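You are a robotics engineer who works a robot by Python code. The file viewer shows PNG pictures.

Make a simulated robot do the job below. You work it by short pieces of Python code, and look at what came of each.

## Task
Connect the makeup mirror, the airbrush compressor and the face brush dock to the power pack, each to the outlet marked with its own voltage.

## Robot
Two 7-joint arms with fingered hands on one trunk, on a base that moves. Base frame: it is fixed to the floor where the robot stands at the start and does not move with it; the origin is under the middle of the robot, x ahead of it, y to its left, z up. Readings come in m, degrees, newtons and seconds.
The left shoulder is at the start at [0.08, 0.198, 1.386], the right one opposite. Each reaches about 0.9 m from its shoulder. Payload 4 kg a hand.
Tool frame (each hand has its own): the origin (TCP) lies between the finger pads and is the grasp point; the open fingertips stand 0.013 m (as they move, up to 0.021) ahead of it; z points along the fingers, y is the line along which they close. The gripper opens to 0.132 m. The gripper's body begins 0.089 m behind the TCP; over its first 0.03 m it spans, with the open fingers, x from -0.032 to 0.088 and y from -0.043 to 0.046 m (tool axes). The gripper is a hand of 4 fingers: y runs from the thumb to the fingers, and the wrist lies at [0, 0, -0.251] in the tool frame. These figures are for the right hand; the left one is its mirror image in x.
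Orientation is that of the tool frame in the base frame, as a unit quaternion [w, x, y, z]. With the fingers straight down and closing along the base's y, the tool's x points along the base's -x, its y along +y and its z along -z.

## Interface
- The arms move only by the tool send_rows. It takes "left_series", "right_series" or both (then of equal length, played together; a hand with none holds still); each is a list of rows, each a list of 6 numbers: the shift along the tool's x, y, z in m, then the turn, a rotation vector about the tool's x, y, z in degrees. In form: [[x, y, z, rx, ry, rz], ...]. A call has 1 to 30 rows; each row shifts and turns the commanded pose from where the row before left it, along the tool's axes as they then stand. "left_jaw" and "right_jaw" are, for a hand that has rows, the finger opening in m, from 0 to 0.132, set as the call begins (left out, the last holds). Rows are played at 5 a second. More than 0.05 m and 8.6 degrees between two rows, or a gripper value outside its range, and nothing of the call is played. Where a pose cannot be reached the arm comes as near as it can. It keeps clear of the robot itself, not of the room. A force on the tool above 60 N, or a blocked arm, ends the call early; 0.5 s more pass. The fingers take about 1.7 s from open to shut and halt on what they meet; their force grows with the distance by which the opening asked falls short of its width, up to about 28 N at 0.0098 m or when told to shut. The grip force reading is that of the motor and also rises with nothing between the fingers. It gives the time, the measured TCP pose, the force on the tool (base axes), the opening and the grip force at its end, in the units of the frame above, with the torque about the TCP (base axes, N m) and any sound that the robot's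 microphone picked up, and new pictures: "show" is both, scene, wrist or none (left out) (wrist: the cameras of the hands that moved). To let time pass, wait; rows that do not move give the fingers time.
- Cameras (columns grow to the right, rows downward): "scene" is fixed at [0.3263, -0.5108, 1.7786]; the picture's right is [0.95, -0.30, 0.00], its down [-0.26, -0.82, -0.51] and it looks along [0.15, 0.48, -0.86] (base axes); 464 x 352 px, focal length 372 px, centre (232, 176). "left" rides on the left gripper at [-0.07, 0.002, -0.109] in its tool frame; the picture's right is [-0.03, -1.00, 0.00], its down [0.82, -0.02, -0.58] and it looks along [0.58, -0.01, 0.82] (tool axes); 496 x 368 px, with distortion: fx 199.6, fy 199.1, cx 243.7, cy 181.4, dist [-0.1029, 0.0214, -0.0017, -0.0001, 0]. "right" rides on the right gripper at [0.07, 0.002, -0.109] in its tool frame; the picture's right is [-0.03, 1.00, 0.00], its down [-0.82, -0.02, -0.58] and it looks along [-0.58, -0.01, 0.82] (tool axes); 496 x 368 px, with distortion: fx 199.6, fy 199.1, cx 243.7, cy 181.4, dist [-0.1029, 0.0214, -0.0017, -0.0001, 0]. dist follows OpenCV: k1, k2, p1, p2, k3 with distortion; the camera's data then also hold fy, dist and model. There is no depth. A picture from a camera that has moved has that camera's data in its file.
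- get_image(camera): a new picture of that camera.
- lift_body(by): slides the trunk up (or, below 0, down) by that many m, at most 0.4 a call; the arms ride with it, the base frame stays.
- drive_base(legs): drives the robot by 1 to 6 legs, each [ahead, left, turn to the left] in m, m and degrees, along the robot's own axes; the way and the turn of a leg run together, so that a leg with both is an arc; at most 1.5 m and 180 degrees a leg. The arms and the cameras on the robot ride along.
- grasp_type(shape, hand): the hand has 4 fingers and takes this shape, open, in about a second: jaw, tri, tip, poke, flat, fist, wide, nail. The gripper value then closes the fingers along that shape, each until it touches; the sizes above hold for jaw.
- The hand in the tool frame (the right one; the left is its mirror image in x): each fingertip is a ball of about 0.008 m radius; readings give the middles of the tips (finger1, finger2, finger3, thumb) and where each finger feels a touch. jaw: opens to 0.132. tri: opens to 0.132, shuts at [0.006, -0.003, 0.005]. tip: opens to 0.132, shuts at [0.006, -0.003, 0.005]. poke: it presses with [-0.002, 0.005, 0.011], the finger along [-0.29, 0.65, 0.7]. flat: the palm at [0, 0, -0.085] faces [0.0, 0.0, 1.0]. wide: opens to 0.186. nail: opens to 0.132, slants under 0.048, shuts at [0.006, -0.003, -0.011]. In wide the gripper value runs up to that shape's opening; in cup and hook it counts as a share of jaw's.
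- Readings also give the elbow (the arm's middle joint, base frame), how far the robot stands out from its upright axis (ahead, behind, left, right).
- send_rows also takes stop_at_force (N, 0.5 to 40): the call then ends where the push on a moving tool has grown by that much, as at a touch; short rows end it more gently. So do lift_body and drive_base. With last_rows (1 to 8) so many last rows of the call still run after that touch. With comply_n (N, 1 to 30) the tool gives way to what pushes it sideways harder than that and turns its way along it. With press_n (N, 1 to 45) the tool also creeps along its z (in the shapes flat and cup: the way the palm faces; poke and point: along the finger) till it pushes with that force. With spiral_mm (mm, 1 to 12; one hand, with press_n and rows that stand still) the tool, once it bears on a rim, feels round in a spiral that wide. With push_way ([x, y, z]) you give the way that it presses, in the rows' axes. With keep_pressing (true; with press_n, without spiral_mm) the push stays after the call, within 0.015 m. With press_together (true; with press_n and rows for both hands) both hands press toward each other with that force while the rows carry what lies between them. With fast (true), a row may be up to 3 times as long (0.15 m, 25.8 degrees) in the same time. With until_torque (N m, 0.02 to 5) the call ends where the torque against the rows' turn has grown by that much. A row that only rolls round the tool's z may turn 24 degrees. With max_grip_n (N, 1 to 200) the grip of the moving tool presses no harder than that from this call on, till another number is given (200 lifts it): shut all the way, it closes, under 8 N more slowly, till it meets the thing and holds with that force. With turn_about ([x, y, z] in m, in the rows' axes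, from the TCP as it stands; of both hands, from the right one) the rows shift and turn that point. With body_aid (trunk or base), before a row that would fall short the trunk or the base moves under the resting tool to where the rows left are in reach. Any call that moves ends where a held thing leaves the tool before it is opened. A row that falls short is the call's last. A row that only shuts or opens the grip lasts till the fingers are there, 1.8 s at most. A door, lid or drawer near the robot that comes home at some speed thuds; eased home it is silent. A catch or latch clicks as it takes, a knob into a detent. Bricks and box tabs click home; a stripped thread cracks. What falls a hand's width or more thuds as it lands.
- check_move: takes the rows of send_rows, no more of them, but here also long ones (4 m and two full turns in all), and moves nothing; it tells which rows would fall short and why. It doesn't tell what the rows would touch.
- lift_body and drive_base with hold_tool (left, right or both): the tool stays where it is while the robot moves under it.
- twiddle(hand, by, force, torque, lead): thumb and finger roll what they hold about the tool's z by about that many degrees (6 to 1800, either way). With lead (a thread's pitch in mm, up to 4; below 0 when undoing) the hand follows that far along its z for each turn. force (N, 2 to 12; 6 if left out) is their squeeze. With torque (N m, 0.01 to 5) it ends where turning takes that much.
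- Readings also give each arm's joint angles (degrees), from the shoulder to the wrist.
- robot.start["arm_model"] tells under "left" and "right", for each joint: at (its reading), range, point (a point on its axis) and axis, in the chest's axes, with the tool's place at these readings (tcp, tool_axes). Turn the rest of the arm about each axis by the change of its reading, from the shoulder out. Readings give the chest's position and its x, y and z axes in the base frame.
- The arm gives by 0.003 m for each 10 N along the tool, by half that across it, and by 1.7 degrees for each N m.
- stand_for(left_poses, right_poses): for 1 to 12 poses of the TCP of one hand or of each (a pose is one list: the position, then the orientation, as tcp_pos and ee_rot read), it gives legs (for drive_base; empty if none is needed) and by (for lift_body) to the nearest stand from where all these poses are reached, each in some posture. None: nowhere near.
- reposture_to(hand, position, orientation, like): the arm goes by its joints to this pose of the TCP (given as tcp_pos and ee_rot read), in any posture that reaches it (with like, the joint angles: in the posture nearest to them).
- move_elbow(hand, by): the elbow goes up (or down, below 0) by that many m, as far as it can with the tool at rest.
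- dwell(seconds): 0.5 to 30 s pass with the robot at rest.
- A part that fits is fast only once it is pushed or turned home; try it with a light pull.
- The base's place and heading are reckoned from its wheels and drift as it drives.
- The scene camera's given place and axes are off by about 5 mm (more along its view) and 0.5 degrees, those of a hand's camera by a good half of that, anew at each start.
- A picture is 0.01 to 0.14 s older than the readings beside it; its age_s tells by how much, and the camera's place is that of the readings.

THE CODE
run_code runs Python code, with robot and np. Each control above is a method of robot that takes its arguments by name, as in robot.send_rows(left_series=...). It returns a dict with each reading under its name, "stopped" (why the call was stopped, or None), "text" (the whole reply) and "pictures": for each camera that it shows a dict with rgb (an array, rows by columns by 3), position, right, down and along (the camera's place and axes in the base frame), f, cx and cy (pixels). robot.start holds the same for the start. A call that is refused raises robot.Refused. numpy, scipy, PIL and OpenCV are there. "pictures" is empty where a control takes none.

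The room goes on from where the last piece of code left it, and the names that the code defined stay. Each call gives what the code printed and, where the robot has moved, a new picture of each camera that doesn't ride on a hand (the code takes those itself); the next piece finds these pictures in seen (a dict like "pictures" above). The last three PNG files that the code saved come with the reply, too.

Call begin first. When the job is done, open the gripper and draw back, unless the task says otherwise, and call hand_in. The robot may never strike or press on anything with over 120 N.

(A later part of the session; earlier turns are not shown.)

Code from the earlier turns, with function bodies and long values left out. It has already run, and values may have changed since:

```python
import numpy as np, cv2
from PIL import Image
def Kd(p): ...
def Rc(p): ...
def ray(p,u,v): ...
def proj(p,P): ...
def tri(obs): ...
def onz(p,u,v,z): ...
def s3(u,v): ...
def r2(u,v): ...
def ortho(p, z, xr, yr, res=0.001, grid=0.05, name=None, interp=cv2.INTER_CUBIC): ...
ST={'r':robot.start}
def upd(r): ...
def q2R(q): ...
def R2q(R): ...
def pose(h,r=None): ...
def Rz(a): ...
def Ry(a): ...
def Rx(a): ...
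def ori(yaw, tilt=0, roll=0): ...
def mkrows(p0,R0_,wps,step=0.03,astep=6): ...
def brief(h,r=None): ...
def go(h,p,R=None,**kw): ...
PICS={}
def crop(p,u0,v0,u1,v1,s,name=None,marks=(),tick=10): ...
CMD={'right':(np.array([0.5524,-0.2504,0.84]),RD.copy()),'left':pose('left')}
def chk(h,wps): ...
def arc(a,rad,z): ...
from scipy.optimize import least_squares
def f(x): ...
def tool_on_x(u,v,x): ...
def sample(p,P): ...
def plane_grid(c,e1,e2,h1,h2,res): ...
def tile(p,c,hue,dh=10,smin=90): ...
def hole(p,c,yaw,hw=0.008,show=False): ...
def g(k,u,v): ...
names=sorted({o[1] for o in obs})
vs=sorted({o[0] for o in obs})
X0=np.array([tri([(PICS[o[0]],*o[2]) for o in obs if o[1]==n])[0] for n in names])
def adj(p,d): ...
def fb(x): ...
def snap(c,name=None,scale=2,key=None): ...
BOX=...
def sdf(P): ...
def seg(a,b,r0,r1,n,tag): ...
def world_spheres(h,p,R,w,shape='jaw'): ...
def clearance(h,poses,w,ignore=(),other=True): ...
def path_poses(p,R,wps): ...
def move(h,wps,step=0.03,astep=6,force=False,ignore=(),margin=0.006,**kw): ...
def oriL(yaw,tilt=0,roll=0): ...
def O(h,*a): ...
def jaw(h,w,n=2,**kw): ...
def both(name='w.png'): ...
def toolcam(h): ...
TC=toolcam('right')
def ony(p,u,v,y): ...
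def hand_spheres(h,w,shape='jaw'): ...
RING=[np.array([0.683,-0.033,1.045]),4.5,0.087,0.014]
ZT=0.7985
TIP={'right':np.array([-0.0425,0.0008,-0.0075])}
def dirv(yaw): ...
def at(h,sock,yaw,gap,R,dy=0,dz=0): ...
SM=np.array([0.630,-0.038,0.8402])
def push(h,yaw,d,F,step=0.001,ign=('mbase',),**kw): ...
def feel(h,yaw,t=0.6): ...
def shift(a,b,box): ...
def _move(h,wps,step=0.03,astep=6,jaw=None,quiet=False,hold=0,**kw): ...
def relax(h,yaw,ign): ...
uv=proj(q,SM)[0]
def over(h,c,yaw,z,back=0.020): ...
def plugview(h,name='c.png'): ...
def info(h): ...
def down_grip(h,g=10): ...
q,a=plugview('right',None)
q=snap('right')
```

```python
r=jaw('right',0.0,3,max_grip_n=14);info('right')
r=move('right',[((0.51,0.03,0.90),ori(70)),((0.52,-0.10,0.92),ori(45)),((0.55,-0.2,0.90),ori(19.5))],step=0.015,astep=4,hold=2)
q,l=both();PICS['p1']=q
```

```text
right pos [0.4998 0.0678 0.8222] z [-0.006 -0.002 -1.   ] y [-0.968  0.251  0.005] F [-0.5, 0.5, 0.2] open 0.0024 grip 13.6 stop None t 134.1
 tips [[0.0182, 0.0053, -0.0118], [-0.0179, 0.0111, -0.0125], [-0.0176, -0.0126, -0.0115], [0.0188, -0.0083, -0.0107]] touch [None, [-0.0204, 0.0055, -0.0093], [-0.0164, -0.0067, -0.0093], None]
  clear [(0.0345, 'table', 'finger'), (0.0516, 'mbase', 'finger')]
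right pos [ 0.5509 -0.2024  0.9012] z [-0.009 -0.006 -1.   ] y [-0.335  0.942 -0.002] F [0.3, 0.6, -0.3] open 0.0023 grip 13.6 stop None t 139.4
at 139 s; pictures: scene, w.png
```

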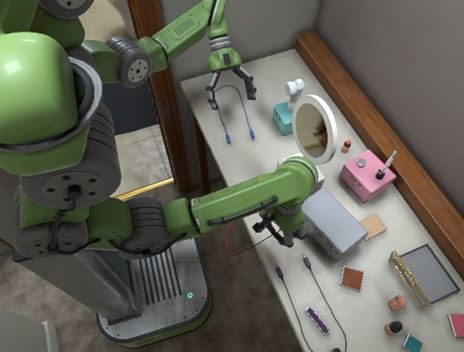

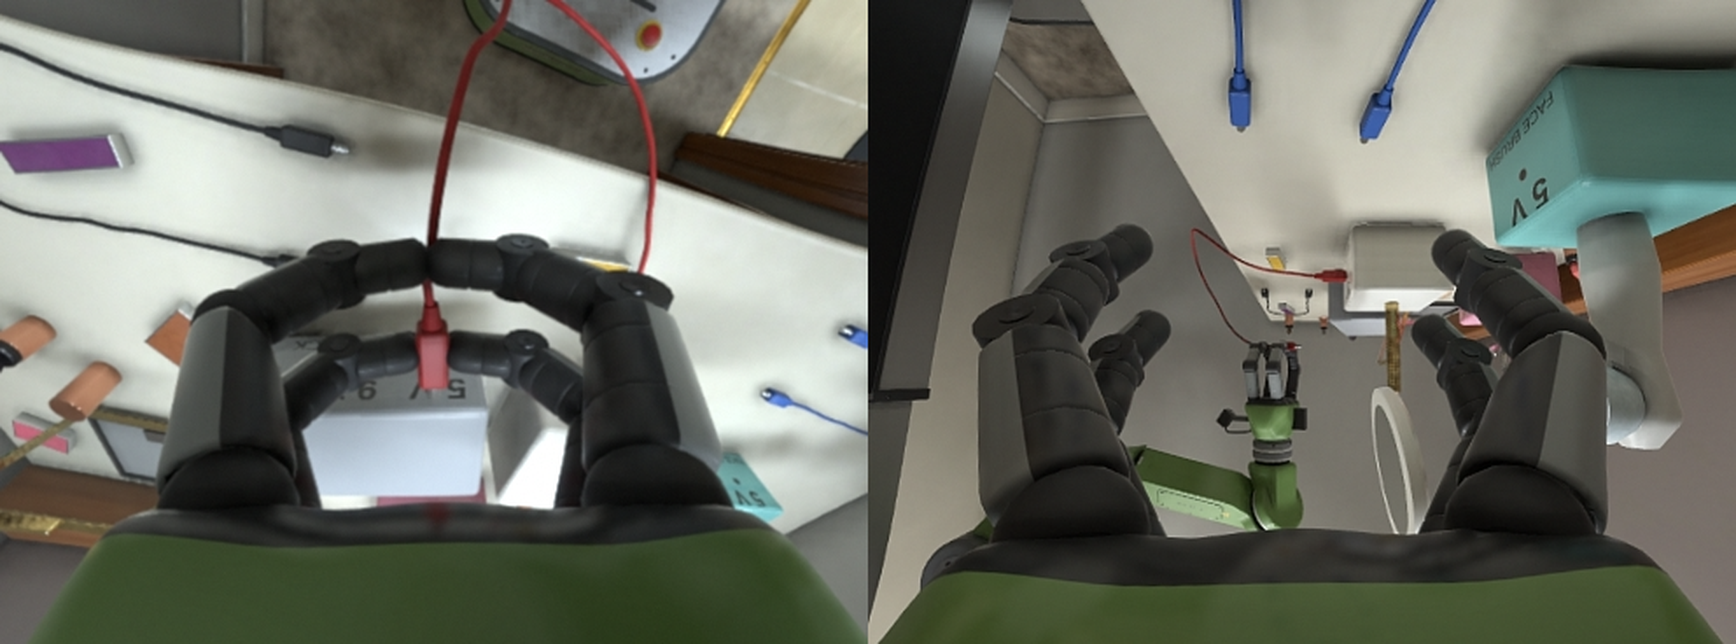

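```python
ZS=0.840
PK={}
for n,uv in {'12':(436,336),'9':(521,315),'5':(602,293)}.items():
    P=onz(PICS['v9'],uv[0]/2-.25,uv[1]/2-.25,ZS);uv2,d,_=hole(PICS['v9'],P,19.5);PK[n]=onz(PICS['v9'],*uv2,ZS)
print(PK);d=PK['5']-PK['12'];YP=np.degrees(np.arctan2(-d[0],d[1]));print(YP,np.linalg.norm(d))
TIP['right']=np.array([-0.0435,0.0008,-0.0075])
R=ori(YP)
r=go('right',at('right',PK['9'],YP,0.035,R,dz=0.01),R,step=0.012)
r=go('right',at('right',PK['9'],YP,0.025,R),R,step=0.006,hold=3)
q=snap('right','w.png',key='p2')
for n in PK:
    uv,d,_=hole(q,PK[n],YP);print(n,uv,d,onz(q,*uv,ZS))
crop(q,215,170,285,260,11,'c.png',marks=[proj(TC,TIP['right']+[-0.025,0,0])[0]]);
```

```text
{'12': array([ 0.6716, -0.2722,  0.84  ]), '9': array([ 0.6529, -0.2205,  0.84  ]), '5': array([ 0.6342, -0.1688,  0.84  ])}
19.9088453091692 0.10996134688849683
  clear [(0.047, 'table', 'finger'), (0.0529, 'pack', 'prox')]
right pos [ 0.5785 -0.2489  0.8432] z [-0.003 -0.005 -1.   ] y [-0.347  0.938 -0.003] F [0.1, 0.0, -1.0] open 0.0023 grip 14.1 stop None t 141.7
  clear [(0.037, 'table', 'finger'), (0.0421, 'pack', 'prox')]
right pos [ 0.5894 -0.2458  0.8318] z [-0.003 -0.005 -1.   ] y [-0.347  0.938 -0.003] F [-0.7, 0.7, 0.9] open 0.0023 grip 13.7 stop None t 143.0
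12 [182.7352 247.1792] 6.625805573850504 [ 0.6721 -0.2724  0.84  ]
9 [248.8567 246.9115] 6.434729986160064 [ 0.6531 -0.2205  0.84  ]
5 [315.5332 245.4132] 6.482044814428574 [ 0.6345 -0.1682  0.84  ]
at 143 s; pictures: scene, w.png, c.png
```

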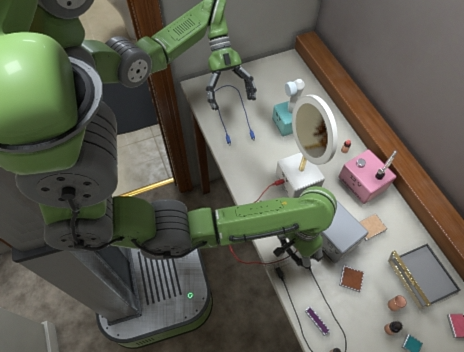

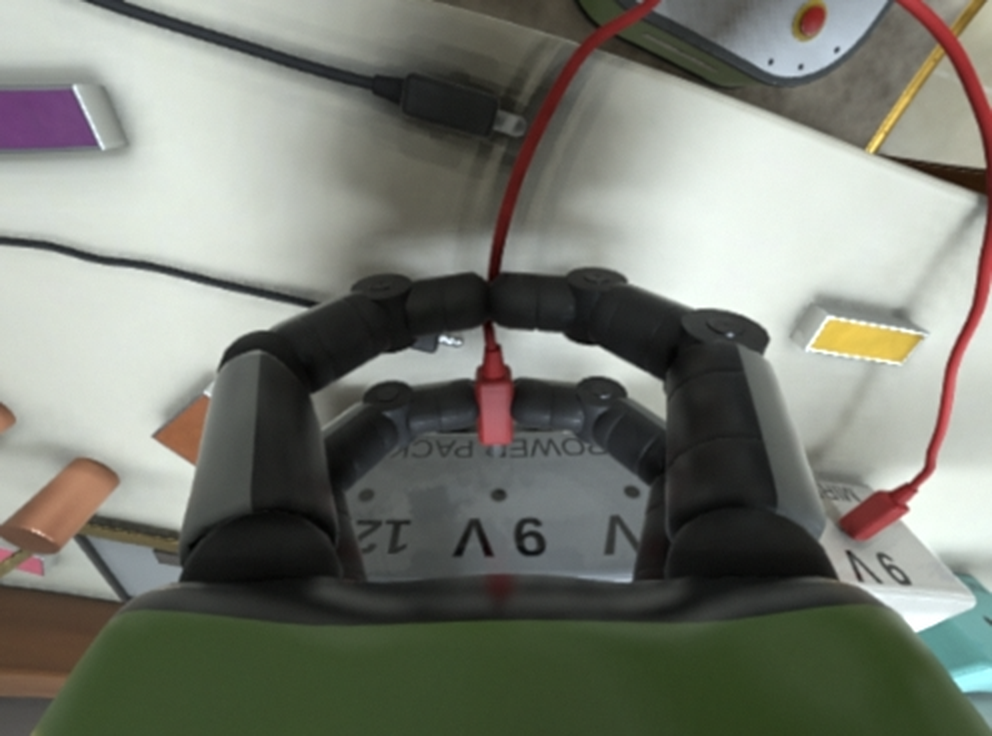

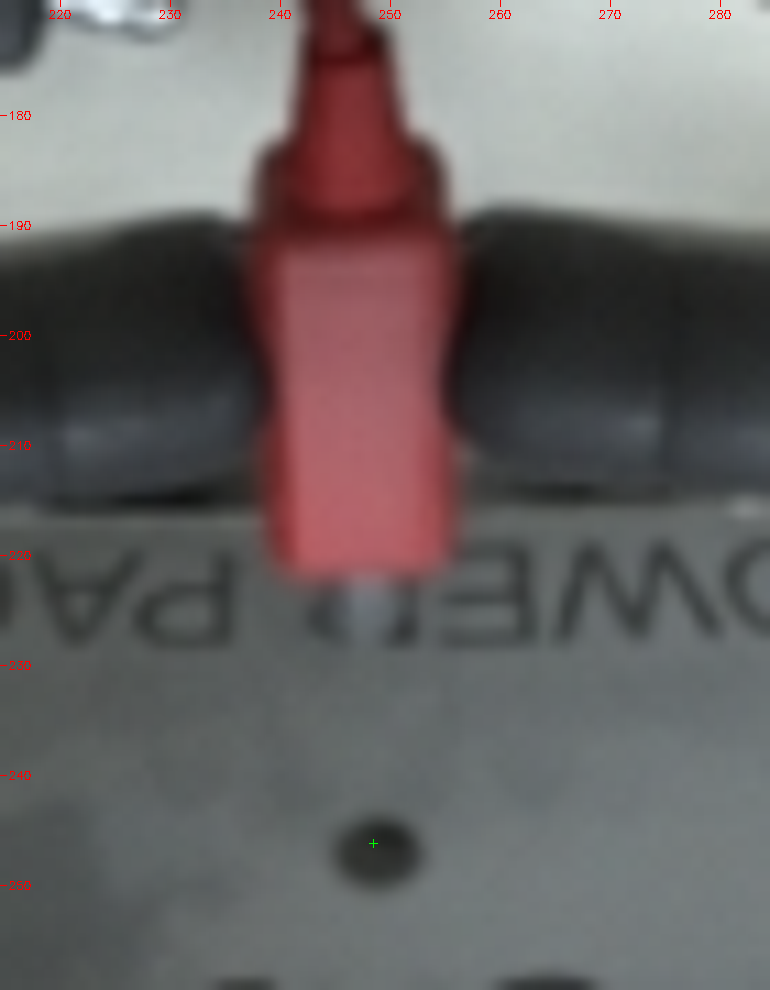

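```python
TIP['right']=np.array([-0.0447,0.0006,-0.0075])
def approach(h,sock,yaw,R,gaps=(0.011,0.004),dy=0,dz=0,ign=(),name='c.png',margin=0.002):
    ms=[];T_=toolcam(h);sg=1 if h=='right' else -1
    for gap in gaps:
        r=go(h,at(h,sock,yaw,gap,R,dy,dz),R,step=0.005,hold=3,margin=margin,ignore=ign)
        q=snap(h);pred=proj(T_,TIP[h]+R.T@dirv(yaw)*gap)[0];print('pred',pred)
        u0=int(pred[0])-25;ms.append(crop(q,u0,200,u0+50,250,14,marks=[pred]))
        ms[-1]=np.clip(ms[-1].astype(float)*200/np.percentile(ms[-1],97),0,255).astype(np.uint8)
    Image.fromarray(np.hstack(ms)).save(name);return q
q=approach('right',PK['9']+[0.0002,0,0],YP,R)
```

```text
clear [(0.0291, 'pack', 'prox'), (0.037, 'table', 'finger')]
right pos [ 0.6023 -0.2399  0.8332] z [-0.003 -0.005 -1.   ] y [-0.347  0.938 -0.003] F [0.7, 0.3, -0.4] open 0.0023 grip 14.0 stop None t 144.3
pred [247.9926 236.2525]
  clear [(0.0221, 'pack', 'prox'), (0.037, 'table', 'finger')]
right pos [ 0.6094 -0.2382  0.8319] z [-0.003 -0.005 -1.   ] y [-0.347  0.938 -0.003] F [-1.0, -0.1, -0.9] open 0.0023 grip 14.0 stop None t 145.4
pred [247.877  230.3433]
at 145 s; pictures: scene, c.png
```

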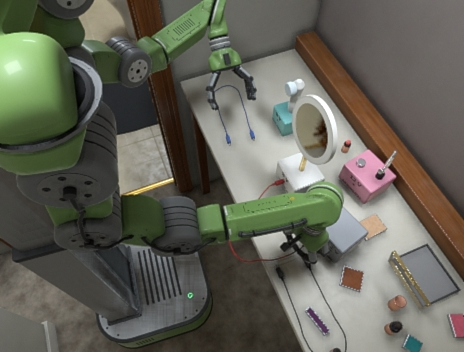

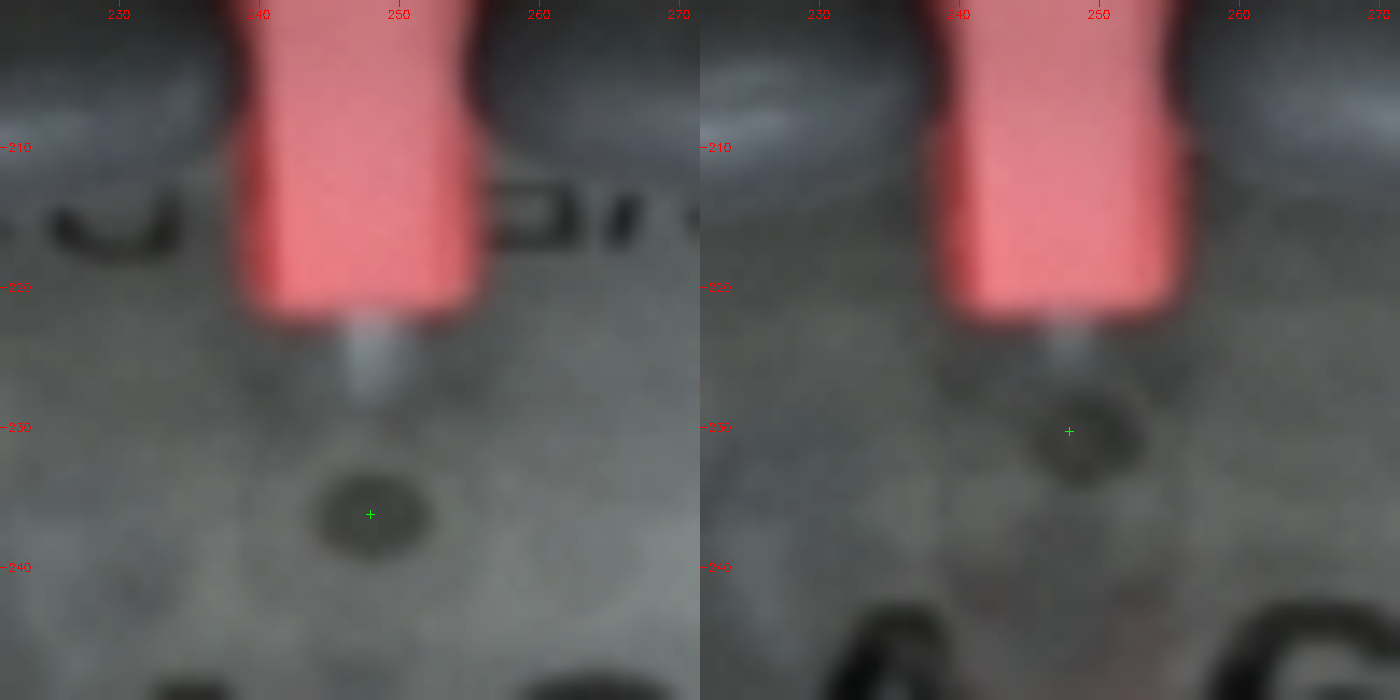

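```python
def steps(h,yaw,n,ign,box,d=0.002,Fmax=15,ref=None):
    q0=ref or snap(h);p0=pose(h)[0];out=[]
    for i in range(n):
        r=go(h,CMD[h][0]+d*dirv(yaw),step=0.001,ignore=ign,margin=-0.03,quiet=True,hold=3,force=True)
        F=np.array(r.get(h+'_mean force',r[h+'_wrist_force']))@Rz(yaw);q=snap(h)
        sh=shift(q0,q,box)
        snd=[l for l in r['text'].split('\n') if any(w in l for w in('sound','click','heard','snap'))]
        print(i,'F',F.round(1),'adv',((pose(h)[0]-p0)@Rz(yaw)*1000).round(1),'label',sh,snd,r['stopped'])
        if F[0]<-Fmax or r['stopped']:break
    return q
r=go('right',CMD['right'][0]+0.0006*dirv(YP+90)+[0,0,0.0003],ignore=('pack',),margin=0,hold=1)
qref=snap('right')
q=steps('right',YP,9,('pack',),(222,240,276,262),Fmax=11,ref=qref)
crop(q,200,180,300,280,9,'c.png');
```

```text
clear [(0.0221, 'pack', 'prox'), (0.0373, 'table', 'finger')]
right pos [ 0.6095 -0.238   0.8322] z [-0.003 -0.005 -1.   ] y [-0.347  0.938 -0.003] F [1.0, 0.2, -0.4] open 0.0023 grip 14.3 stop None t 145.9
0 F [-0.   0.2 -0.2] adv [ 0.7  0.8 -1.3] label (-1.0, -1.25, 0.98) [] None
1 F [-0.1  0.2 -0.5] adv [ 2.5  0.2 -0.3] label (-0.75, -2.5, 0.97) [] None
2 F [-0.4 -0.5  0.1] adv [4.  1.1 0.3] label (-1.25, -4.5, 0.95) [] None
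3 F [-2.3 -0.1 -0.9] adv [5.9 0.4 1.2] label (-0.75, -6.25, 0.91) [] None
4 F [-4.4 -0.1 -0.5] adv [ 8.3  0.7 -0.2] label (-0.75, -8.0, 0.87) [] None
5 F [-6.1 -0.2 -0.4] adv [7.4 0.6 0.1] label (-1.0, -8.25, 0.86) [] None
6 F [-8.   0.1  0.2] adv [ 9.5  1.6 -0.3] label (-1.0, -8.75, 0.82) [] None
7 F [-8.1  0.1 -0.3] adv [11.1  0.1 -0.5] label (-1.0, -9.25, 0.81) [] None
8 F [-7.8  0.1  0. ] adv [15.7  0.4  0.2] label (-1.0, -9.25, 0.81) [] None
at 156 s; pictures: scene, c.png
```

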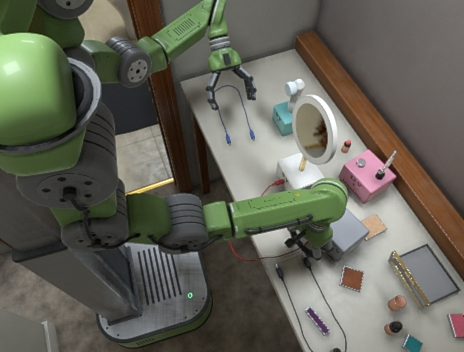

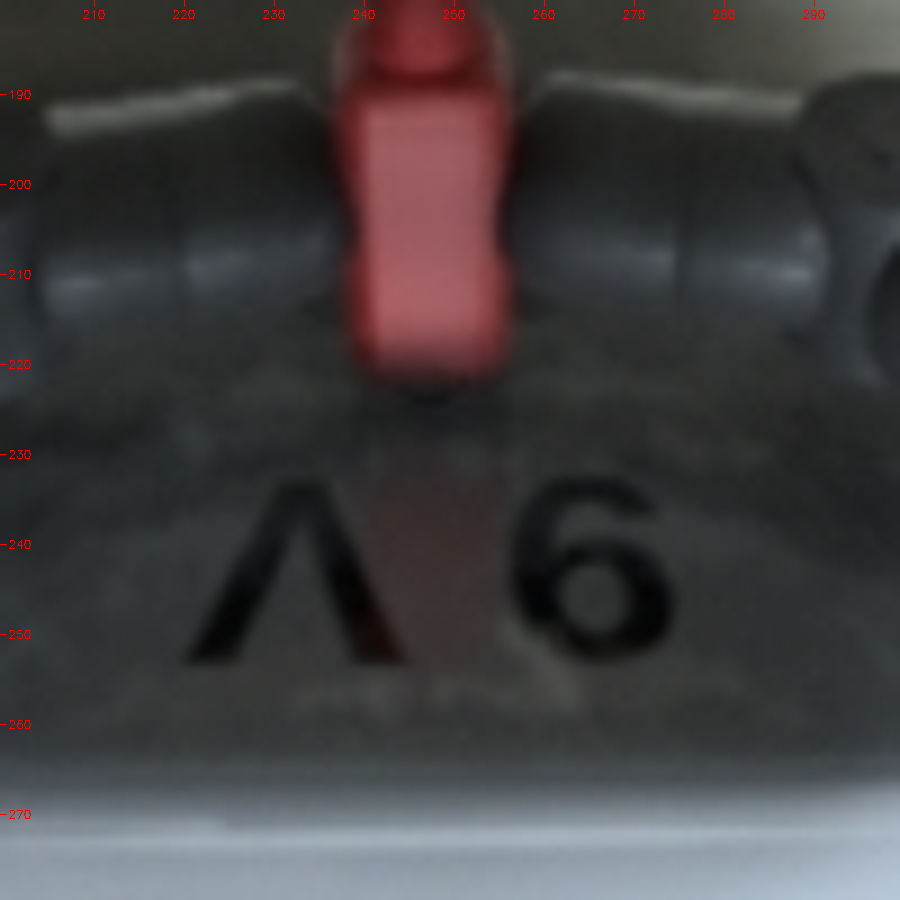

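```python
relax('right',YP,('pack',))
def setpack(s9,yaw):
    c=np.array(s9)+0.049*dirv(yaw);BOX['pack']=[(c[0],c[1],0.837),(0.050,0.085,0.04),yaw]
setpack(PK['9']+0.005*dirv(YP),YP)
def Rfrom(z,spin):
    z=np.array(z,float);z/=np.linalg.norm(z);y=np.cross([0,0,1.],z);y/=np.linalg.norm(y);x=np.cross(y,z)
    return np.array([x,y,z]).T@Rz(spin)
def zdir(az,tilt): return np.array([np.sin(np.radians(tilt))*np.cos(np.radians(az)),np.sin(np.radians(tilt))*np.sin(np.radians(az)),-np.cos(np.radians(tilt))])
def press_pose(h,c,R,w):
    tips=np.array([[x,s*(w/2+0.008),0.005] for x in(-0.018,0.018) for s in(-1,1)])@R.T
    low=tips[:,2]<tips[:,2].min()+0.002
    return np.array(c)+[0,0,0.008]-tips[low].mean(0)
ST['r']['left_shape']
res=[]
for dd in (0.02,0.035,0.05):
  for ll in (0.02,0.035,0.05,0.06):
    c=PK['9']+(0.005+dd)*dirv(YP)+ll*dirv(YP+90);c[2]=0.877
    for az in (-70,-60,-50,-40,-30,-20):
      for tilt in (25,35,45,55,65):
        for spin in (0,180,90,270):
            if spin in(90,270) and tilt>30:continue
            R=Rfrom(zdir(az,tilt),spin);p=press_pose('left',c,R,0.01)
            cl=clearance('left',[(p,R)],0.01,ignore=('pack',))
            res.append((cl[0][0],dd,ll,az,tilt,spin,cl[:2]))
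res.sort(key=lambda t:-t[0])
for ll in (0.02,0.035,0.05,0.06):
    for t in [t for t in res if t[2]==ll][:4]:print(t)
print(Rfrom(zdir(-40,45),0))
```

```text
mean F [-7.33 -0.81  0.12] M [0.01, -0.08, 0.0] pos [0.6241, -0.2323, 0.8324]
mean F [ 2.1  -0.34 -0.09] M [-0.01, 0.0, -0.05] pos [0.6226, -0.2316, 0.8315]
(-0.0134, 0.05, 0.02, -60, 65, 0, [(-0.0134, 'otherarm', 'finger'), (-0.0113, 'ring', 'body')])
(-0.0134, 0.05, 0.02, -60, 65, 180, [(-0.0134, 'otherarm', 'finger'), (-0.0119, 'mbase', 'cam')])
(-0.014, 0.035, 0.02, -60, 25, 270, [(-0.014, 'ring', 'wrist'), (-0.0134, 'otherarm', 'block')])
(-0.0142, 0.05, 0.02, -50, 65, 0, [(-0.0142, 'otherarm', 'prox'), (0.0011, 'ring', 'body')])
(-0.0125, 0.05, 0.035, -50, 55, 0, [(-0.0125, 'otherarm', 'prox'), (-0.0094, 'ring', 'body')])
(-0.0125, 0.05, 0.035, -50, 55, 180, [(-0.0125, 'otherarm', 'prox'), (-0.0094, 'ring', 'body')])
(-0.0126, 0.05, 0.035, -30, 25, 0, [(-0.0126, 'ring', 'body'), (-0.012, 'otherarm', 'prox')])
(-0.0126, 0.05, 0.035, -30, 25, 180, [(-0.0126, 'ring', 'body'), (-0.012, 'otherarm', 'prox')])
(-0.0011, 0.035, 0.05, -60, 65, 0, [(-0.0011, 'otherarm', 'finger'), (0.0014, 'ring', 'prox')])
(-0.0011, 0.035, 0.05, -60, 65, 180, [(-0.0011, 'otherarm', 'finger'), (0.0014, 'ring', 'prox')])
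(-0.0036, 0.05, 0.05, -50, 65, 0, [(-0.0036, 'otherarm', 'prox'), (-0.0005, 'ring', 'prox')])
(-0.0036, 0.05, 0.05, -50, 65, 180, [(-0.0036, 'otherarm', 'prox'), (-0.0005, 'ring', 'prox')])
(0.0013, 0.02, 0.06, -70, 65, 0, [(0.0013, 'otherarm', 'finger'), (0.0018, 'ring', 'prox')])
(0.0004, 0.02, 0.06, -70, 65, 180, [(0.0004, 'mbase', 'cam'), (0.0013, 'otherarm', 'finger')])
(0.0002, 0.035, 0.06, -50, 65, 0, [(0.0002, 'otherarm', 'finger'), (0.0093, 'ring', 'prox')])
(0.0002, 0.035, 0.06, -50, 65, 180, [(0.0002, 'otherarm', 'finger'), (0.0093, 'ring', 'prox')])
[[-0.5417  0.6428  0.5417]
 [ 0.4545  0.766  -0.4545]
 [-0.7071  0.     -0.7071]]
at 158 s; pictures: scene
```

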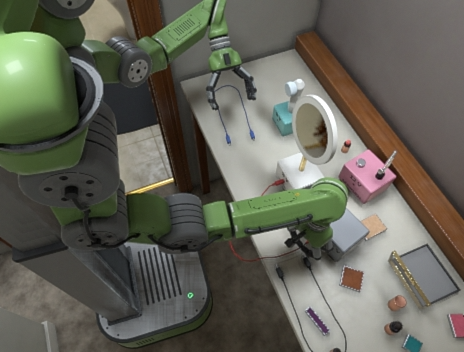

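```python
def clear2(h,p,R,w,shape,op,oR,ow,oshape,ignore=()):
    o='left' if h=='right' else 'right'
    Po,ro,to=world_spheres(o,op,oR,ow,oshape);P,rr,tg=world_spheres(h,p,R,w,shape);D=sdf(P)
    D['otherarm']=(np.linalg.norm(P[:,None]-Po[None],axis=2)-ro[None]).min(1);out=[]
    for k,d in D.items():
        d=d-rr
        if k in ignore: d=np.where([t=='finger' for t in tg],1,d)
        i=d.argmin();out.append((round(float(d[i]),4),k,tg[i]))
    return sorted(out)
pR,RR=pose('right');tipW=pR+RR@TIP['right']
for roll in (20,28):
  R2=ori(YP,0,roll);p2=tipW+0.005*dirv(YP)-R2@TIP['right']
  print(roll,clearance('right',[(p2,R2)],0.002,ignore=('pack',))[:3])
  res=[]
  for dd in (0.02,0.035,0.05):
   for ll in (0.02,0.035,0.05):
    c=PK['9']+(0.005+dd)*dirv(YP)+ll*dirv(YP+90);c[2]=0.877
    for az in (-60,-50,-40,-30,-20,-10):
      for tilt in (25,35,45,55,65):
        for spin in (0,180,90,270):
            if spin in(90,270) and tilt>30:continue
            R=Rfrom(zdir(az,tilt),spin);p=press_pose('left',c,R,0.01)
            cl=clear2('left',p,R,0.01,'jaw',p2,R2,0.002,'nail',ignore=('pack',))
            res.append((cl[0][0],dd,ll,az,tilt,spin,cl[:2]))
  res.sort(key=lambda t:-t[0])
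  for ll in (0.02,0.035,0.05):
    for t in [t for t in res if t[2]==ll][:3]:print(t)
```

```text
20 [(-0.0018, 'pack', 'prox'), (0.0218, 'table', 'finger'), (0.0717, 'mbase', 'finger')]
(-0.0022, 0.035, 0.02, -50, 25, 90, [(-0.0022, 'ring', 'wrist'), (-0.002, 'otherarm', 'finger')])
(-0.0055, 0.05, 0.02, -40, 25, 90, [(-0.0055, 'ring', 'wrist'), (0.0038, 'otherarm', 'cam')])
(-0.0083, 0.035, 0.02, -40, 25, 90, [(-0.0083, 'otherarm', 'finger'), (0.0034, 'ring', 'block')])
(-0.0044, 0.05, 0.035, -10, 25, 0, [(-0.0044, 'otherarm', 'prox'), (-0.0002, 'ring', 'body')])
(-0.0044, 0.05, 0.035, -10, 25, 180, [(-0.0044, 'otherarm', 'prox'), (-0.0002, 'ring', 'body')])
(-0.0051, 0.035, 0.035, -40, 25, 90, [(-0.0051, 'ring', 'block'), (-0.0011, 'otherarm', 'finger')])
(-0.0004, 0.035, 0.05, -60, 65, 0, [(-0.0004, 'otherarm', 'finger'), (0.0014, 'ring', 'prox')])
(-0.0004, 0.035, 0.05, -60, 65, 180, [(-0.0004, 'otherarm', 'finger'), (0.0014, 'ring', 'prox')])
(-0.0005, 0.05, 0.05, -50, 65, 0, [(-0.0005, 'ring', 'prox'), (0.0014, 'otherarm', 'prox')])
28 [(-0.0018, 'pack', 'prox'), (0.0127, 'table', 'finger'), (0.0772, 'mbase', 'finger')]
(-0.0011, 0.05, 0.02, -30, 25, 90, [(-0.0011, 'otherarm', 'finger'), (0.0005, 'ring', 'block')])
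(-0.0022, 0.035, 0.02, -50, 25, 90, [(-0.0022, 'ring', 'wrist'), (0.0, 'otherarm', 'finger')])
(-0.0046, 0.05, 0.02, -10, 25, 0, [(-0.0046, 'otherarm', 'prox'), (0.0114, 'ring', 'body')])
(-0.0018, 0.05, 0.035, -10, 25, 0, [(-0.0018, 'otherarm', 'finger'), (-0.0002, 'ring', 'body')])
(-0.0018, 0.05, 0.035, -10, 25, 180, [(-0.0018, 'otherarm', 'prox'), (-0.0002, 'ring', 'body')])
(-0.0047, 0.05, 0.035, -10, 35, 0, [(-0.0047, 'otherarm', 'finger'), (0.0104, 'ring', 'body')])
(-0.0011, 0.05, 0.05, -50, 65, 0, [(-0.0011, 'otherarm', 'prox'), (-0.0005, 'ring', 'prox')])
(-0.0011, 0.05, 0.05, -50, 65, 180, [(-0.0011, 'otherarm', 'prox'), (-0.0005, 'ring', 'prox')])
(-0.0015, 0.035, 0.05, -60, 65, 0, [(-0.0015, 'otherarm', 'finger'), (0.0014, 'ring', 'prox')])
at 158 s; pictures: none, as the robot has not moved
```

```python
r=go('right',CMD['right'][0]+0.0008*dirv(YP),ignore=('pack',),margin=-0.03,hold=2)
for g_ in (10,7,4,2):
    r=jaw('right',0.0,3,max_grip_n=g_);info('right')
    if r['stopped']:break
q=snap('right');crop(q,200,130,300,280,6,'c.png');
```

```text
clear [(0.0047, 'pack', 'prox'), (0.0373, 'table', 'finger')]
right pos [ 0.6226 -0.2318  0.8312] z [-0.007 -0.005 -1.   ] y [-0.347  0.938 -0.003] F [1.8, 1.0, -0.3] open 0.0018 grip 14.0 stop None t 158.6
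right pos [ 0.6225 -0.2319  0.831 ] z [-0.007 -0.005 -1.   ] y [-0.347  0.938 -0.003] F [2.6, 2.0, 0.6] open 0.0014 grip 10.3 stop None t 159.5
 tips [[0.0182, 0.0053, -0.0118], [-0.018, 0.0106, -0.0117], [-0.0179, -0.0121, -0.0109], [0.0183, -0.008, -0.0097]] touch [None, [-0.0198, 0.0052, -0.01], [-0.0173, -0.0073, -0.0106], None]
right pos [ 0.6227 -0.232   0.8311] z [-0.007 -0.005 -1.   ] y [-0.347  0.938 -0.003] F [-1.2, -1.0, 1.0] open 0.0013 grip 7.1 stop None t 160.5
 tips [[0.0182, 0.0053, -0.0118], [-0.018, 0.0106, -0.0117], [-0.0179, -0.0121, -0.0109], [0.0177, -0.0079, -0.0106]] touch [None, [-0.0187, 0.0049, -0.0102], [-0.0174, -0.007, -0.0114], None]
right pos [ 0.6228 -0.232   0.8314] z [-0.004 -0.003 -1.   ] y [-0.345  0.939 -0.001] F [-0.9, -0.8, 1.4] open 0.0016 grip 4.1 stop None t 161.6
 tips [[0.0182, 0.0053, -0.0118], [-0.018, 0.0106, -0.0117], [-0.0179, -0.0121, -0.0109], [0.0195, -0.0096, -0.0098]] touch [None, [-0.0186, 0.0047, -0.0106], [-0.0175, -0.0071, -0.0105], None]
right pos [ 0.6227 -0.2317  0.8313] z [-0.004 -0.003 -1.   ] y [-0.345  0.939 -0.001] F [-1.6, -0.2, 0.9] open 0.0016 grip 2.2 stop None t 162.3
 tips [[0.0186, 0.0052, -0.0099], [-0.018, 0.0106, -0.0117], [-0.0182, -0.0125, -0.0109], [0.0195, -0.0096, -0.0098]] touch [None, [-0.0179, 0.0047, -0.0113], [-0.0177, -0.0065, -0.0111], None]
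at 162 s; pictures: scene, c.png
```

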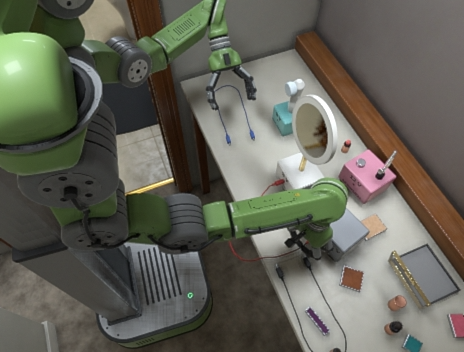

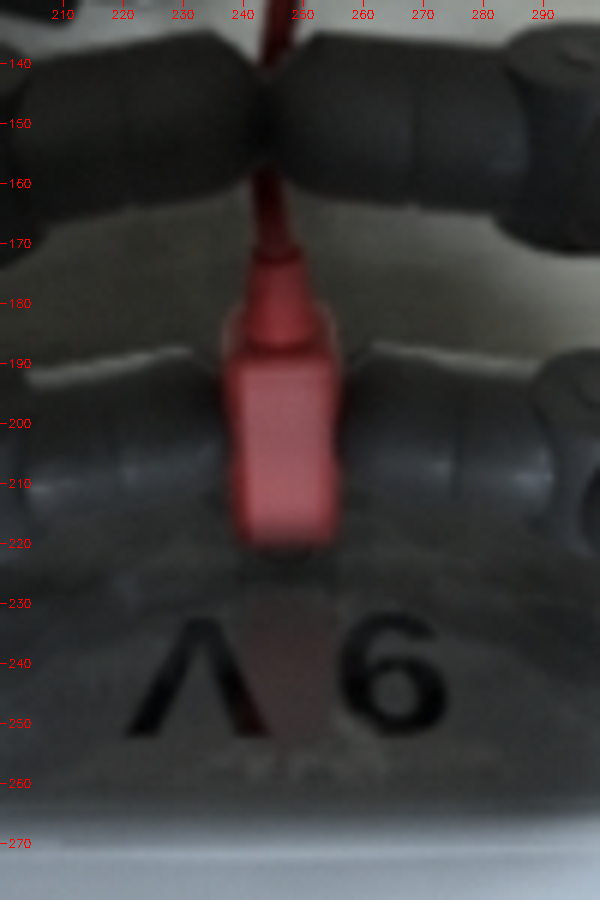

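```python
r=jaw('right',0.014,3,stop_at_force=10);info('right')
if not r['stopped']:
    r=jaw('right',0.026,3,stop_at_force=10);info('right')
q=snap('right');crop(q,200,130,300,280,6,'c.png');
```

```text
right pos [ 0.6228 -0.2327  0.8317] z [-0.007 -0.005 -1.   ] y [-0.345  0.939 -0.003] F [0.1, 0.0, 0.1] open 0.0132 grip 0.1 stop None t 163.7
 tips [[0.0186, 0.0149, -0.0108], [-0.0184, 0.0149, -0.0108], [-0.0188, -0.0153, -0.011], [0.0194, -0.0153, -0.0112]] touch None
right pos [ 0.6227 -0.2327  0.8318] z [-0.007 -0.005 -1.   ] y [-0.345  0.939 -0.003] F [-0.4, 1.0, -0.4] open 0.0244 grip 0.0 stop None t 164.9
 tips [[0.0182, 0.0203, -0.0107], [-0.0175, 0.0216, -0.0112], [-0.0178, -0.0207, -0.0113], [0.0195, -0.0211, -0.0108]] touch None
at 165 s; pictures: scene, c.png
```

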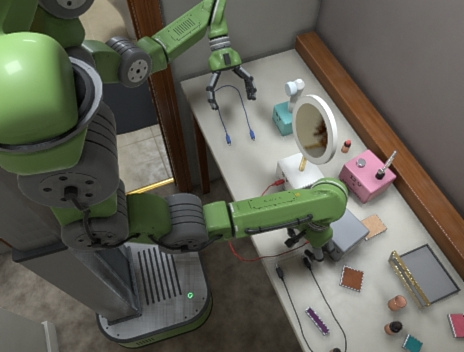

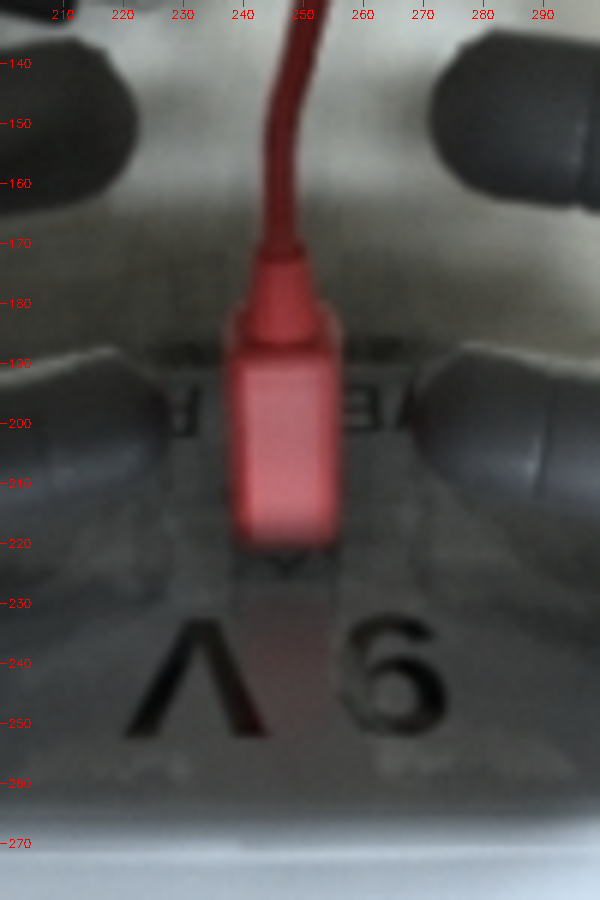

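```python
r=go('right',CMD['right'][0]+[-0.008,-0.003,0.04],step=0.008,ignore=('pack',),margin=-0.005)
r=go('right',(0.60,-0.24,0.95))
r=go('left',(0.52,0.24,0.97),oriL(-20))
r=upd(robot.drive_base(legs=[[0,-0.12,0]]));print(r['robot x, y, heading'],r['stopped'],r['chest position'])
for h in CMD: CMD[h]=pose(h);brief(h)
S9=PK['9']+0.0055*dirv(YP);setpack(S9,YP)
res=[]
for tl in (0,20):
 for rl in (-15,-25):
  RL=oriL(YP,tl,rl);pL=S9-0.016*dirv(YP)-RL@np.array([0.018,0,0.005])
  res=[]
  for dd in (0.05,0.07):
   for ll in (0,-0.015,-0.03):
    for yw in (0,20,45,70,90):
     for tr in (0,10,20):
      for rr in (0,12,25):
        R=ori(yw,tr,rr);c=S9+dd*dirv(YP)+ll*dirv(YP+90);c[2]=0.877;p=press_pose('right',c,R,0.0)
        cl=clear2('right',p,R,0.0,'jaw',pL,RL,0.01,'jaw',ignore=('pack',))
        cl=[x for x in cl if x[1]!='pack' or x[0]<0.005]
        res.append((cl[0][0],dd,ll,yw,tr,rr,cl[:2]))
  res.sort(key=lambda t:-t[0]);print(tl,rl,clear2('left',pL,RL,0.01,'jaw',*pose('right'),0.01,'jaw',ignore=('pack',))[:4])
  for ll in (0,-0.015):
    for t in [t for t in res if t[2]==ll and t[1]==0.05][:2]:print('  ',t)
```

```text
clear [(0.0074, 'pack', 'prox'), (0.0453, 'table', 'finger')]
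right pos [ 0.6151 -0.2359  0.8721] z [-0.004 -0.003 -1.   ] y [-0.345  0.939 -0.001] F [-0.7, -0.3, -0.1] open 0.0244 grip 0.1 stop None t 166.6
  clear [(0.0254, 'pack', 'finger'), (0.0778, 'mbase', 'finger')]
right pos [ 0.5995 -0.2397  0.9489] z [-0.001 -0.004 -1.   ] y [-0.345  0.939 -0.004] F [0.5, -0.2, 0.2] open 0.0244 grip 0.1 stop None t 167.6
  clear [(0.0302, 'wallL', 'wrist'), (0.0824, 'bhead', 'finger')]
left pos [0.5185 0.2387 0.9721] z [-0.004  0.003 -1.   ] y [-0.343 -0.939 -0.001] F [0.6, 0.4, -0.2] open 0.1005 grip 0.1 stop None t 171.4
[0.1297, -0.1174, -0.4] None [0.1332, -0.1238, 1.3834]
right pos [ 0.5997 -0.3639  0.9488] z [-0.007  0.003 -1.   ] y [-0.343  0.939  0.005] F [0.0, -0.4, -0.6] open 0.0244 grip 0.1 stop None t 173.2
left pos [0.5184 0.1157 0.9718] z [-0.003  0.005 -1.   ] y [-0.344 -0.939 -0.003] F [-0.6, -0.3, -0.1] open 0.1005 grip 0.0 stop None t 173.2
0 -15 [(0.0016, 'pack', 'prox'), (0.0301, 'table', 'finger'), (0.0348, 'ring', 'wrist'), (0.0497, 'otherarm', 'body')]
   (0.0064, 0.05, 0, 20, 10, 25, [(0.0064, 'otherarm', 'cam'), (0.0638, 'ring', 'finger')])
   (0.0012, 0.05, 0, 20, 0, 25, [(0.0012, 'otherarm', 'prox'), (0.0665, 'ring', 'finger')])
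   (0.0113, 0.05, -0.015, 20, 10, 25, [(0.0113, 'otherarm', 'prox'), (0.0746, 'palette', 'finger')])
   (0.0035, 0.05, -0.015, 20, 0, 25, [(0.0035, 'otherarm', 'prox'), (0.0782, 'ring', 'finger')])
0 -25 [(0.001, 'pack', 'prox'), (0.028, 'table', 'finger'), (0.0325, 'ring', 'wrist'), (0.0609, 'mbase', 'prox')]
   (0.0135, 0.05, 0, 20, 10, 25, [(0.0135, 'otherarm', 'prox'), (0.0638, 'ring', 'finger')])
   (0.009, 0.05, 0, 0, 0, 25, [(0.009, 'otherarm', 'finger'), (0.0683, 'ring', 'finger')])
   (0.0185, 0.05, -0.015, 20, 10, 25, [(0.0185, 'otherarm', 'finger'), (0.0746, 'palette', 'finger')])
   (0.0176, 0.05, -0.015, 0, 10, 25, [(0.0176, 'otherarm', 'cam'), (0.0767, 'palette', 'finger')])
20 -15 [(0.0147, 'pack', 'prox'), (0.0182, 'table', 'finger'), (0.041, 'otherarm', 'body'), (0.0763, 'mbase', 'finger')]
   (0.015, 0.05, 0, 45, 20, 25, [(0.015, 'otherarm', 'forearm'), (0.0622, 'ring', 'finger')])
   (0.0093, 0.05, 0, 20, 10, 25, [(0.0093, 'otherarm', 'forearm'), (0.0638, 'ring', 'finger')])
   (0.0234, 0.05, -0.015, 45, 20, 25, [(0.0234, 'otherarm', 'forearm'), (0.0742, 'ring', 'finger')])
   (0.017, 0.05, -0.015, 20, 10, 25, [(0.017, 'otherarm', 'forearm'), (0.0746, 'palette', 'finger')])
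20 -25 [(0.0147, 'pack', 'prox'), (0.0168, 'table', 'finger'), (0.0597, 'otherarm', 'body'), (0.074, 'mbase', 'finger')]
   (0.0408, 0.05, 0, 45, 10, 25, [(0.0408, 'otherarm', 'finger'), (0.0594, 'ring', 'finger')])
   (0.0366, 0.05, 0, 20, 0, 25, [(0.0366, 'otherarm', 'finger'), (0.0665, 'ring', 'finger')])
   (0.0472, 0.05, -0.015, 20, 10, 25, [(0.0472, 'otherarm', 'cam'), (0.0746, 'palette', 'finger')])
   (0.0447, 0.05, -0.015, 45, 10, 25, [(0.0447, 'otherarm', 'finger'), (0.071, 'ring', 'finger')])
at 173 s; pictures: scene
```

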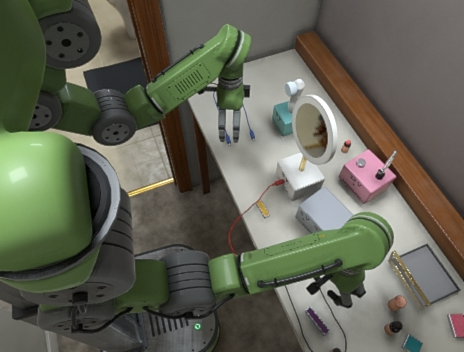

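```python
CMD['right']=(CMD['right'][0],ori(20));CMD['left']=(CMD['left'][0],oriL(-20))
r=go('right',(0.62,-0.42,0.98),ori(20,0,15))
r=jaw('left',0.06,3)
ims=[]
views=[('l1',(0.55,-0.10,0.93),oriL(-35,0,0)),('l2',(0.56,-0.17,0.88),oriL(-20,20,0)),('l3',(0.58,-0.21,0.89),oriL(20,0,0)),('l4',(0.575,-0.22,0.875),oriL(45,10,-20)),('l5',(0.585,-0.235,0.87),oriL(YP,20,-25))]
for k,p,R in views:
    r=go('left',p,R,step=0.025,hold=2,margin=0.012);print(r['left_joint angles'])
    ims.append(snap('left',key=k)['rgb'])
ims.append(np.zeros_like(ims[0]))
Image.fromarray(np.vstack([np.hstack(ims[:3]),np.hstack(ims[3:])])).save('w.png')
```

```text
clear [(0.0893, 'wallR', 'wrist'), (0.1008, 'kabuki', 'finger')]
right pos [ 0.6209 -0.4168  0.9824] z [-0.094  0.245 -0.965] y [-0.335  0.905  0.262] F [0.7, -0.1, 0.3] open 0.0244 grip 0.2 stop None t 174.3
left pos [0.5184 0.1188 0.9714] z [-0.004  0.003 -1.   ] y [-0.344 -0.939 -0.001] F [0.7, 0.2, 0.7] open 0.0593 grip 0.0 stop None t 175.9
  clear [(0.0604, 'mbase', 'finger'), (0.0638, 'ring', 'finger')]
left pos [ 0.5491 -0.0992  0.9311] z [-0.005  0.004 -1.   ] y [-0.578 -0.816 -0.   ] F [-0.5, -0.3, -0.2] open 0.0597 grip 0.0 stop None t 178.2
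[-27.6, -17.0, 53.6, 73.2, 124.1, 142.3, 26.8]
  clear [(0.03, 'pack', 'finger'), (0.0501, 'mbase', 'finger')]
left pos [ 0.5577 -0.1658  0.8802] z [ 0.318 -0.121 -0.94 ] y [-0.348 -0.937  0.003] F [-1.2, 0.0, 0.4] open 0.0597 grip 0.0 stop None t 180.4
[-38.6, -15.5, 31.1, 89.4, 141.4, 103.8, 75.4]
  clear [(0.0302, 'pack', 'finger'), (0.0576, 'mbase', 'finger')]
left pos [ 0.5791 -0.2054  0.8903] z [-0.001  0.004 -1.   ] y [ 0.333 -0.943 -0.004] F [0.7, -0.9, 0.2] open 0.0597 grip 0.0 stop None t 182.7
[-37.6, 8.6, 28.8, 65.6, 133.2, 129.5, 100.8]
  clear [(0.0383, 'pack', 'finger'), (0.048, 'table', 'finger')]
left pos [ 0.5729 -0.2172  0.8756] z [ 0.359 -0.119 -0.926] y [ 0.661 -0.668  0.342] F [-0.3, 0.1, 0.3] open 0.0594 grip 0.2 stop None t 184.3
[-44.0, -4.2, 21.3, 87.1, 139.2, 101.0, 148.8]
  clear [(0.0377, 'table', 'finger'), (0.0396, 'pack', 'finger')]
left pos [ 0.583  -0.2321  0.8709] z [ 0.453 -0.257 -0.854] y [ 0.308 -0.854  0.421] F [-0.2, 0.2, 0.4] open 0.0594 grip 0.2 stop None t 185.6
[-43.4, -7.4, 18.8, 89.7, 148.2, 83.4, 134.5]
at 186 s; pictures: scene, w.png
```

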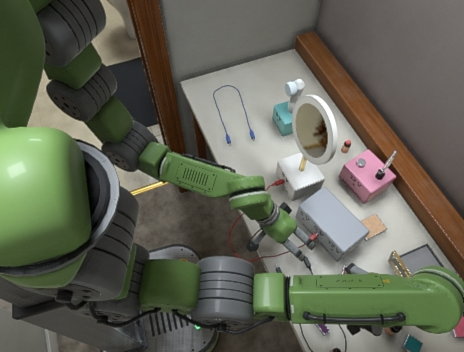

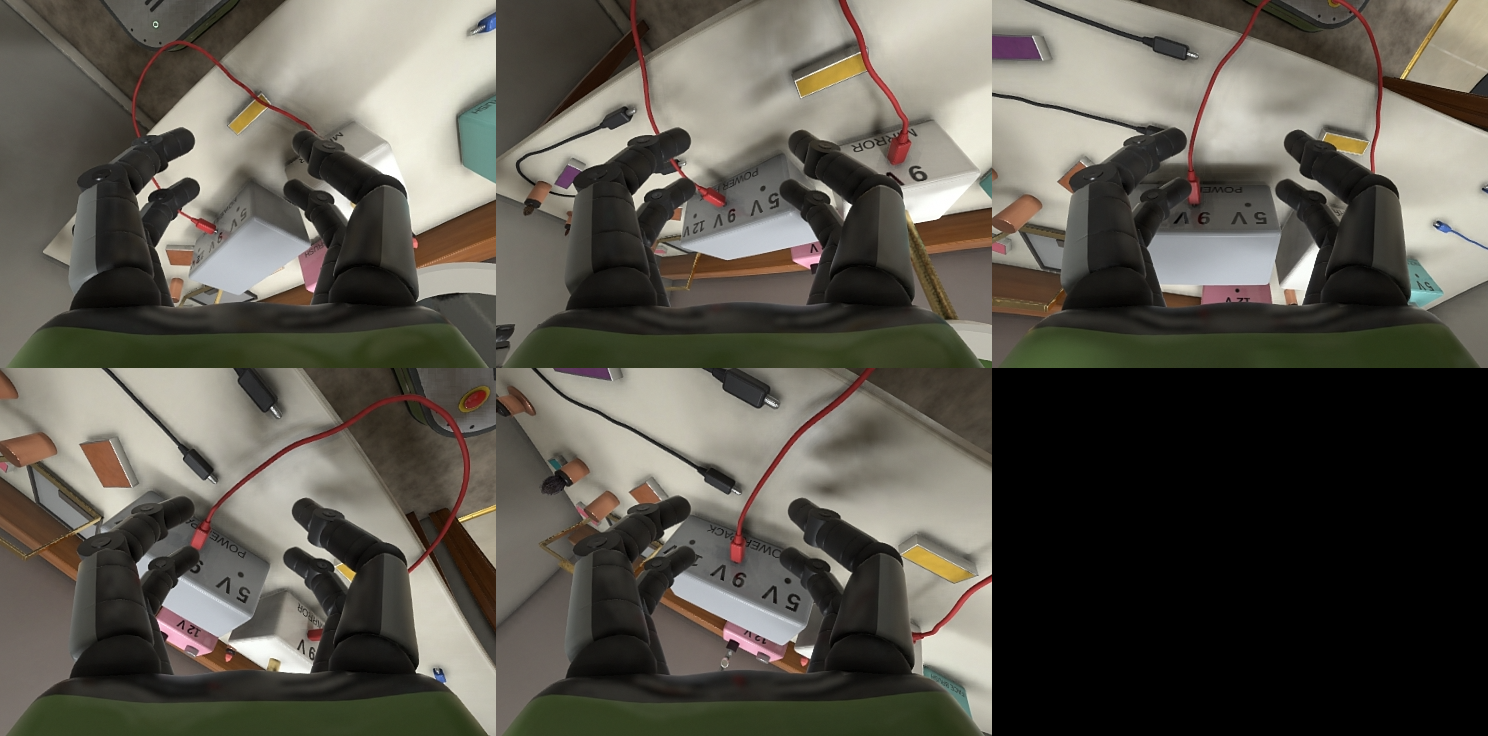

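```python
def redc(p,c):
    # centroid of the plug body by colour, thick parts only
    uv=proj(p,c)[0];im=cv2.resize(p['rgb'],None,fx=4,fy=4,interpolation=cv2.INTER_CUBIC).astype(int)
    m=((im[...,0]-im[...,1]>35)).astype(np.uint8);dist=np.linalg.norm(c-p['position']);k=int(4*200*0.008/dist)|1
    m=cv2.morphologyEx(m,cv2.MORPH_OPEN,cv2.getStructuringElement(cv2.MORPH_ELLIPSE,(k,k)))
    n,l,st,ce=cv2.connectedComponentsWithStats(m);ce=(ce+.5)/4-.5;i=1+np.argmin(np.linalg.norm(ce[1:]-uv,axis=1));return ce[i]
obs=[]
S5=S9+0.055*dirv(YP+90);S12=S9-0.055*dirv(YP+90)
for k in ['l1','l2','l3','l4','l5']:
    uv,d,_=hole(PICS[k],S5,YP);print(k,uv,d,proj(PICS[k],S5));obs.append((k,'5',uv,0.4))
for k in ['l2','l5']:
    uv,d,_=hole(PICS[k],S12,YP);print(k,uv,d,proj(PICS[k],S12));obs.append((k,'12',uv,0.4))
for k in ['l1','l2','l5']:
    uv=redc(PICS[k],S9-0.018*dirv(YP));print(k,uv);obs.append((k,'plug',uv,0.8))
for k in ['l1','l3','l5']:
    uv,a,_=tile(PICS[k],(0.551,-0.091,0.810),22,10,110);print(k,uv,a);obs.append((k,'yel',uv,1.5))
for k,uv in dict(l2=(628-496,113),l3=(1188-992,53),l4=(273,407-368),l5=(767-496,398-368)).items():obs.append((k,'pa',np.array(uv,float),1.2))
def BA(obs):
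    global names,vs,X0
    names=sorted({o[1] for o in obs});vs=sorted({o[0] for o in obs})
    X0=np.array([tri([(PICS[o[0]],*o[2]) for o in obs if o[1]==n])[0] for n in names])
    s=least_squares(fb,np.zeros(6+6*len(vs)+3*len(names)),loss='soft_l1');C=np.linalg.inv(s.jac.T@s.jac)
    print(s.x[:6],np.sqrt(np.diag(C))[:6],np.sqrt(np.mean(s.fun[:2*len(obs)]**2)))
    X=dict(zip(names,X0+s.x[6+6*len(vs):].reshape(-1,3)*1e-3));print(X);return s,X
s,XL=BA(obs)
p_,R_=pose('left');print(R_.T@Rc(PICS['l5']),R_.T@(PICS['l5']['position']-p_));print(Rc(toolcam('left')))
tips=np.array(ST['r']['left_fingertips']);Tl=toolcam('left');Tl['rgb']=PICS['l5']['rgb']
tn=np.array([[x,y*0.038,0.005] for x in(-0.018,0.018) for y in(-1,1)])
crop(Tl,160,115,330,215,6,'c.png',marks=list(proj(Tl,tn)));print(tips)
```

```text
l1 [237.611  208.6133] 6.988667178800322 [[238.7369 207.5491]]
l2 [266.4083 187.9837] 6.743894760295419 [[267.6758 186.8146]]
l3 [255.4377 204.3489] 6.664127498807513 [[257.9222 203.1833]]
l4 [240.286  206.1876] 6.532915852781411 [[243.2736 204.596 ]]
l5 [291.2916 212.3988] 6.59498770644443 [[293.3483 211.0813]]
l2 [198.651  215.4563] 6.67176546979443 [[200.0556 213.756 ]]
l5 [195.7983 173.7976] 6.6219611838698516 [[198.8265 171.904 ]]
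l1 [203.5269 225.2805]
l2 [216.2884 196.5057]
l5 [241.1034 180.2464]
l1 [246.4076 116.7923] 597.75
l3 [354.1922 143.8088] 628.5
l5 [440.2238 196.5899] 752.5
[ 1.5236 -0.1831  1.8226 -0.0591  0.0899  0.0457] [1.3839 1.6963 2.6845 0.2708 0.2882 0.2921] 0.3278906918778771
{'12': array([ 0.6773, -0.2701,  0.8425]), '5': array([ 0.6403, -0.1671,  0.8411]), 'pa': array([ 0.5312, -0.2635,  0.8074]), 'plug': array([ 0.6393, -0.2258,  0.8415]), 'yel': array([ 0.5509, -0.0935,  0.8129])}
[[-0.0265  0.815   0.5789]
 [-0.9996 -0.0226 -0.014 ]
 [ 0.0017 -0.579   0.8153]] [-0.0692  0.0014 -0.1078]
[[-0.025   0.8162  0.5772]
 [-0.9997 -0.0211 -0.0134]
 [ 0.0012 -0.5774  0.8165]]
[[-0.0173  0.0374  0.0052]
 [ 0.0175  0.0382  0.0054]
 [ 0.0178 -0.0375  0.0045]
 [-0.0175 -0.0381  0.0043]]
at 186 s; pictures: c.png
```

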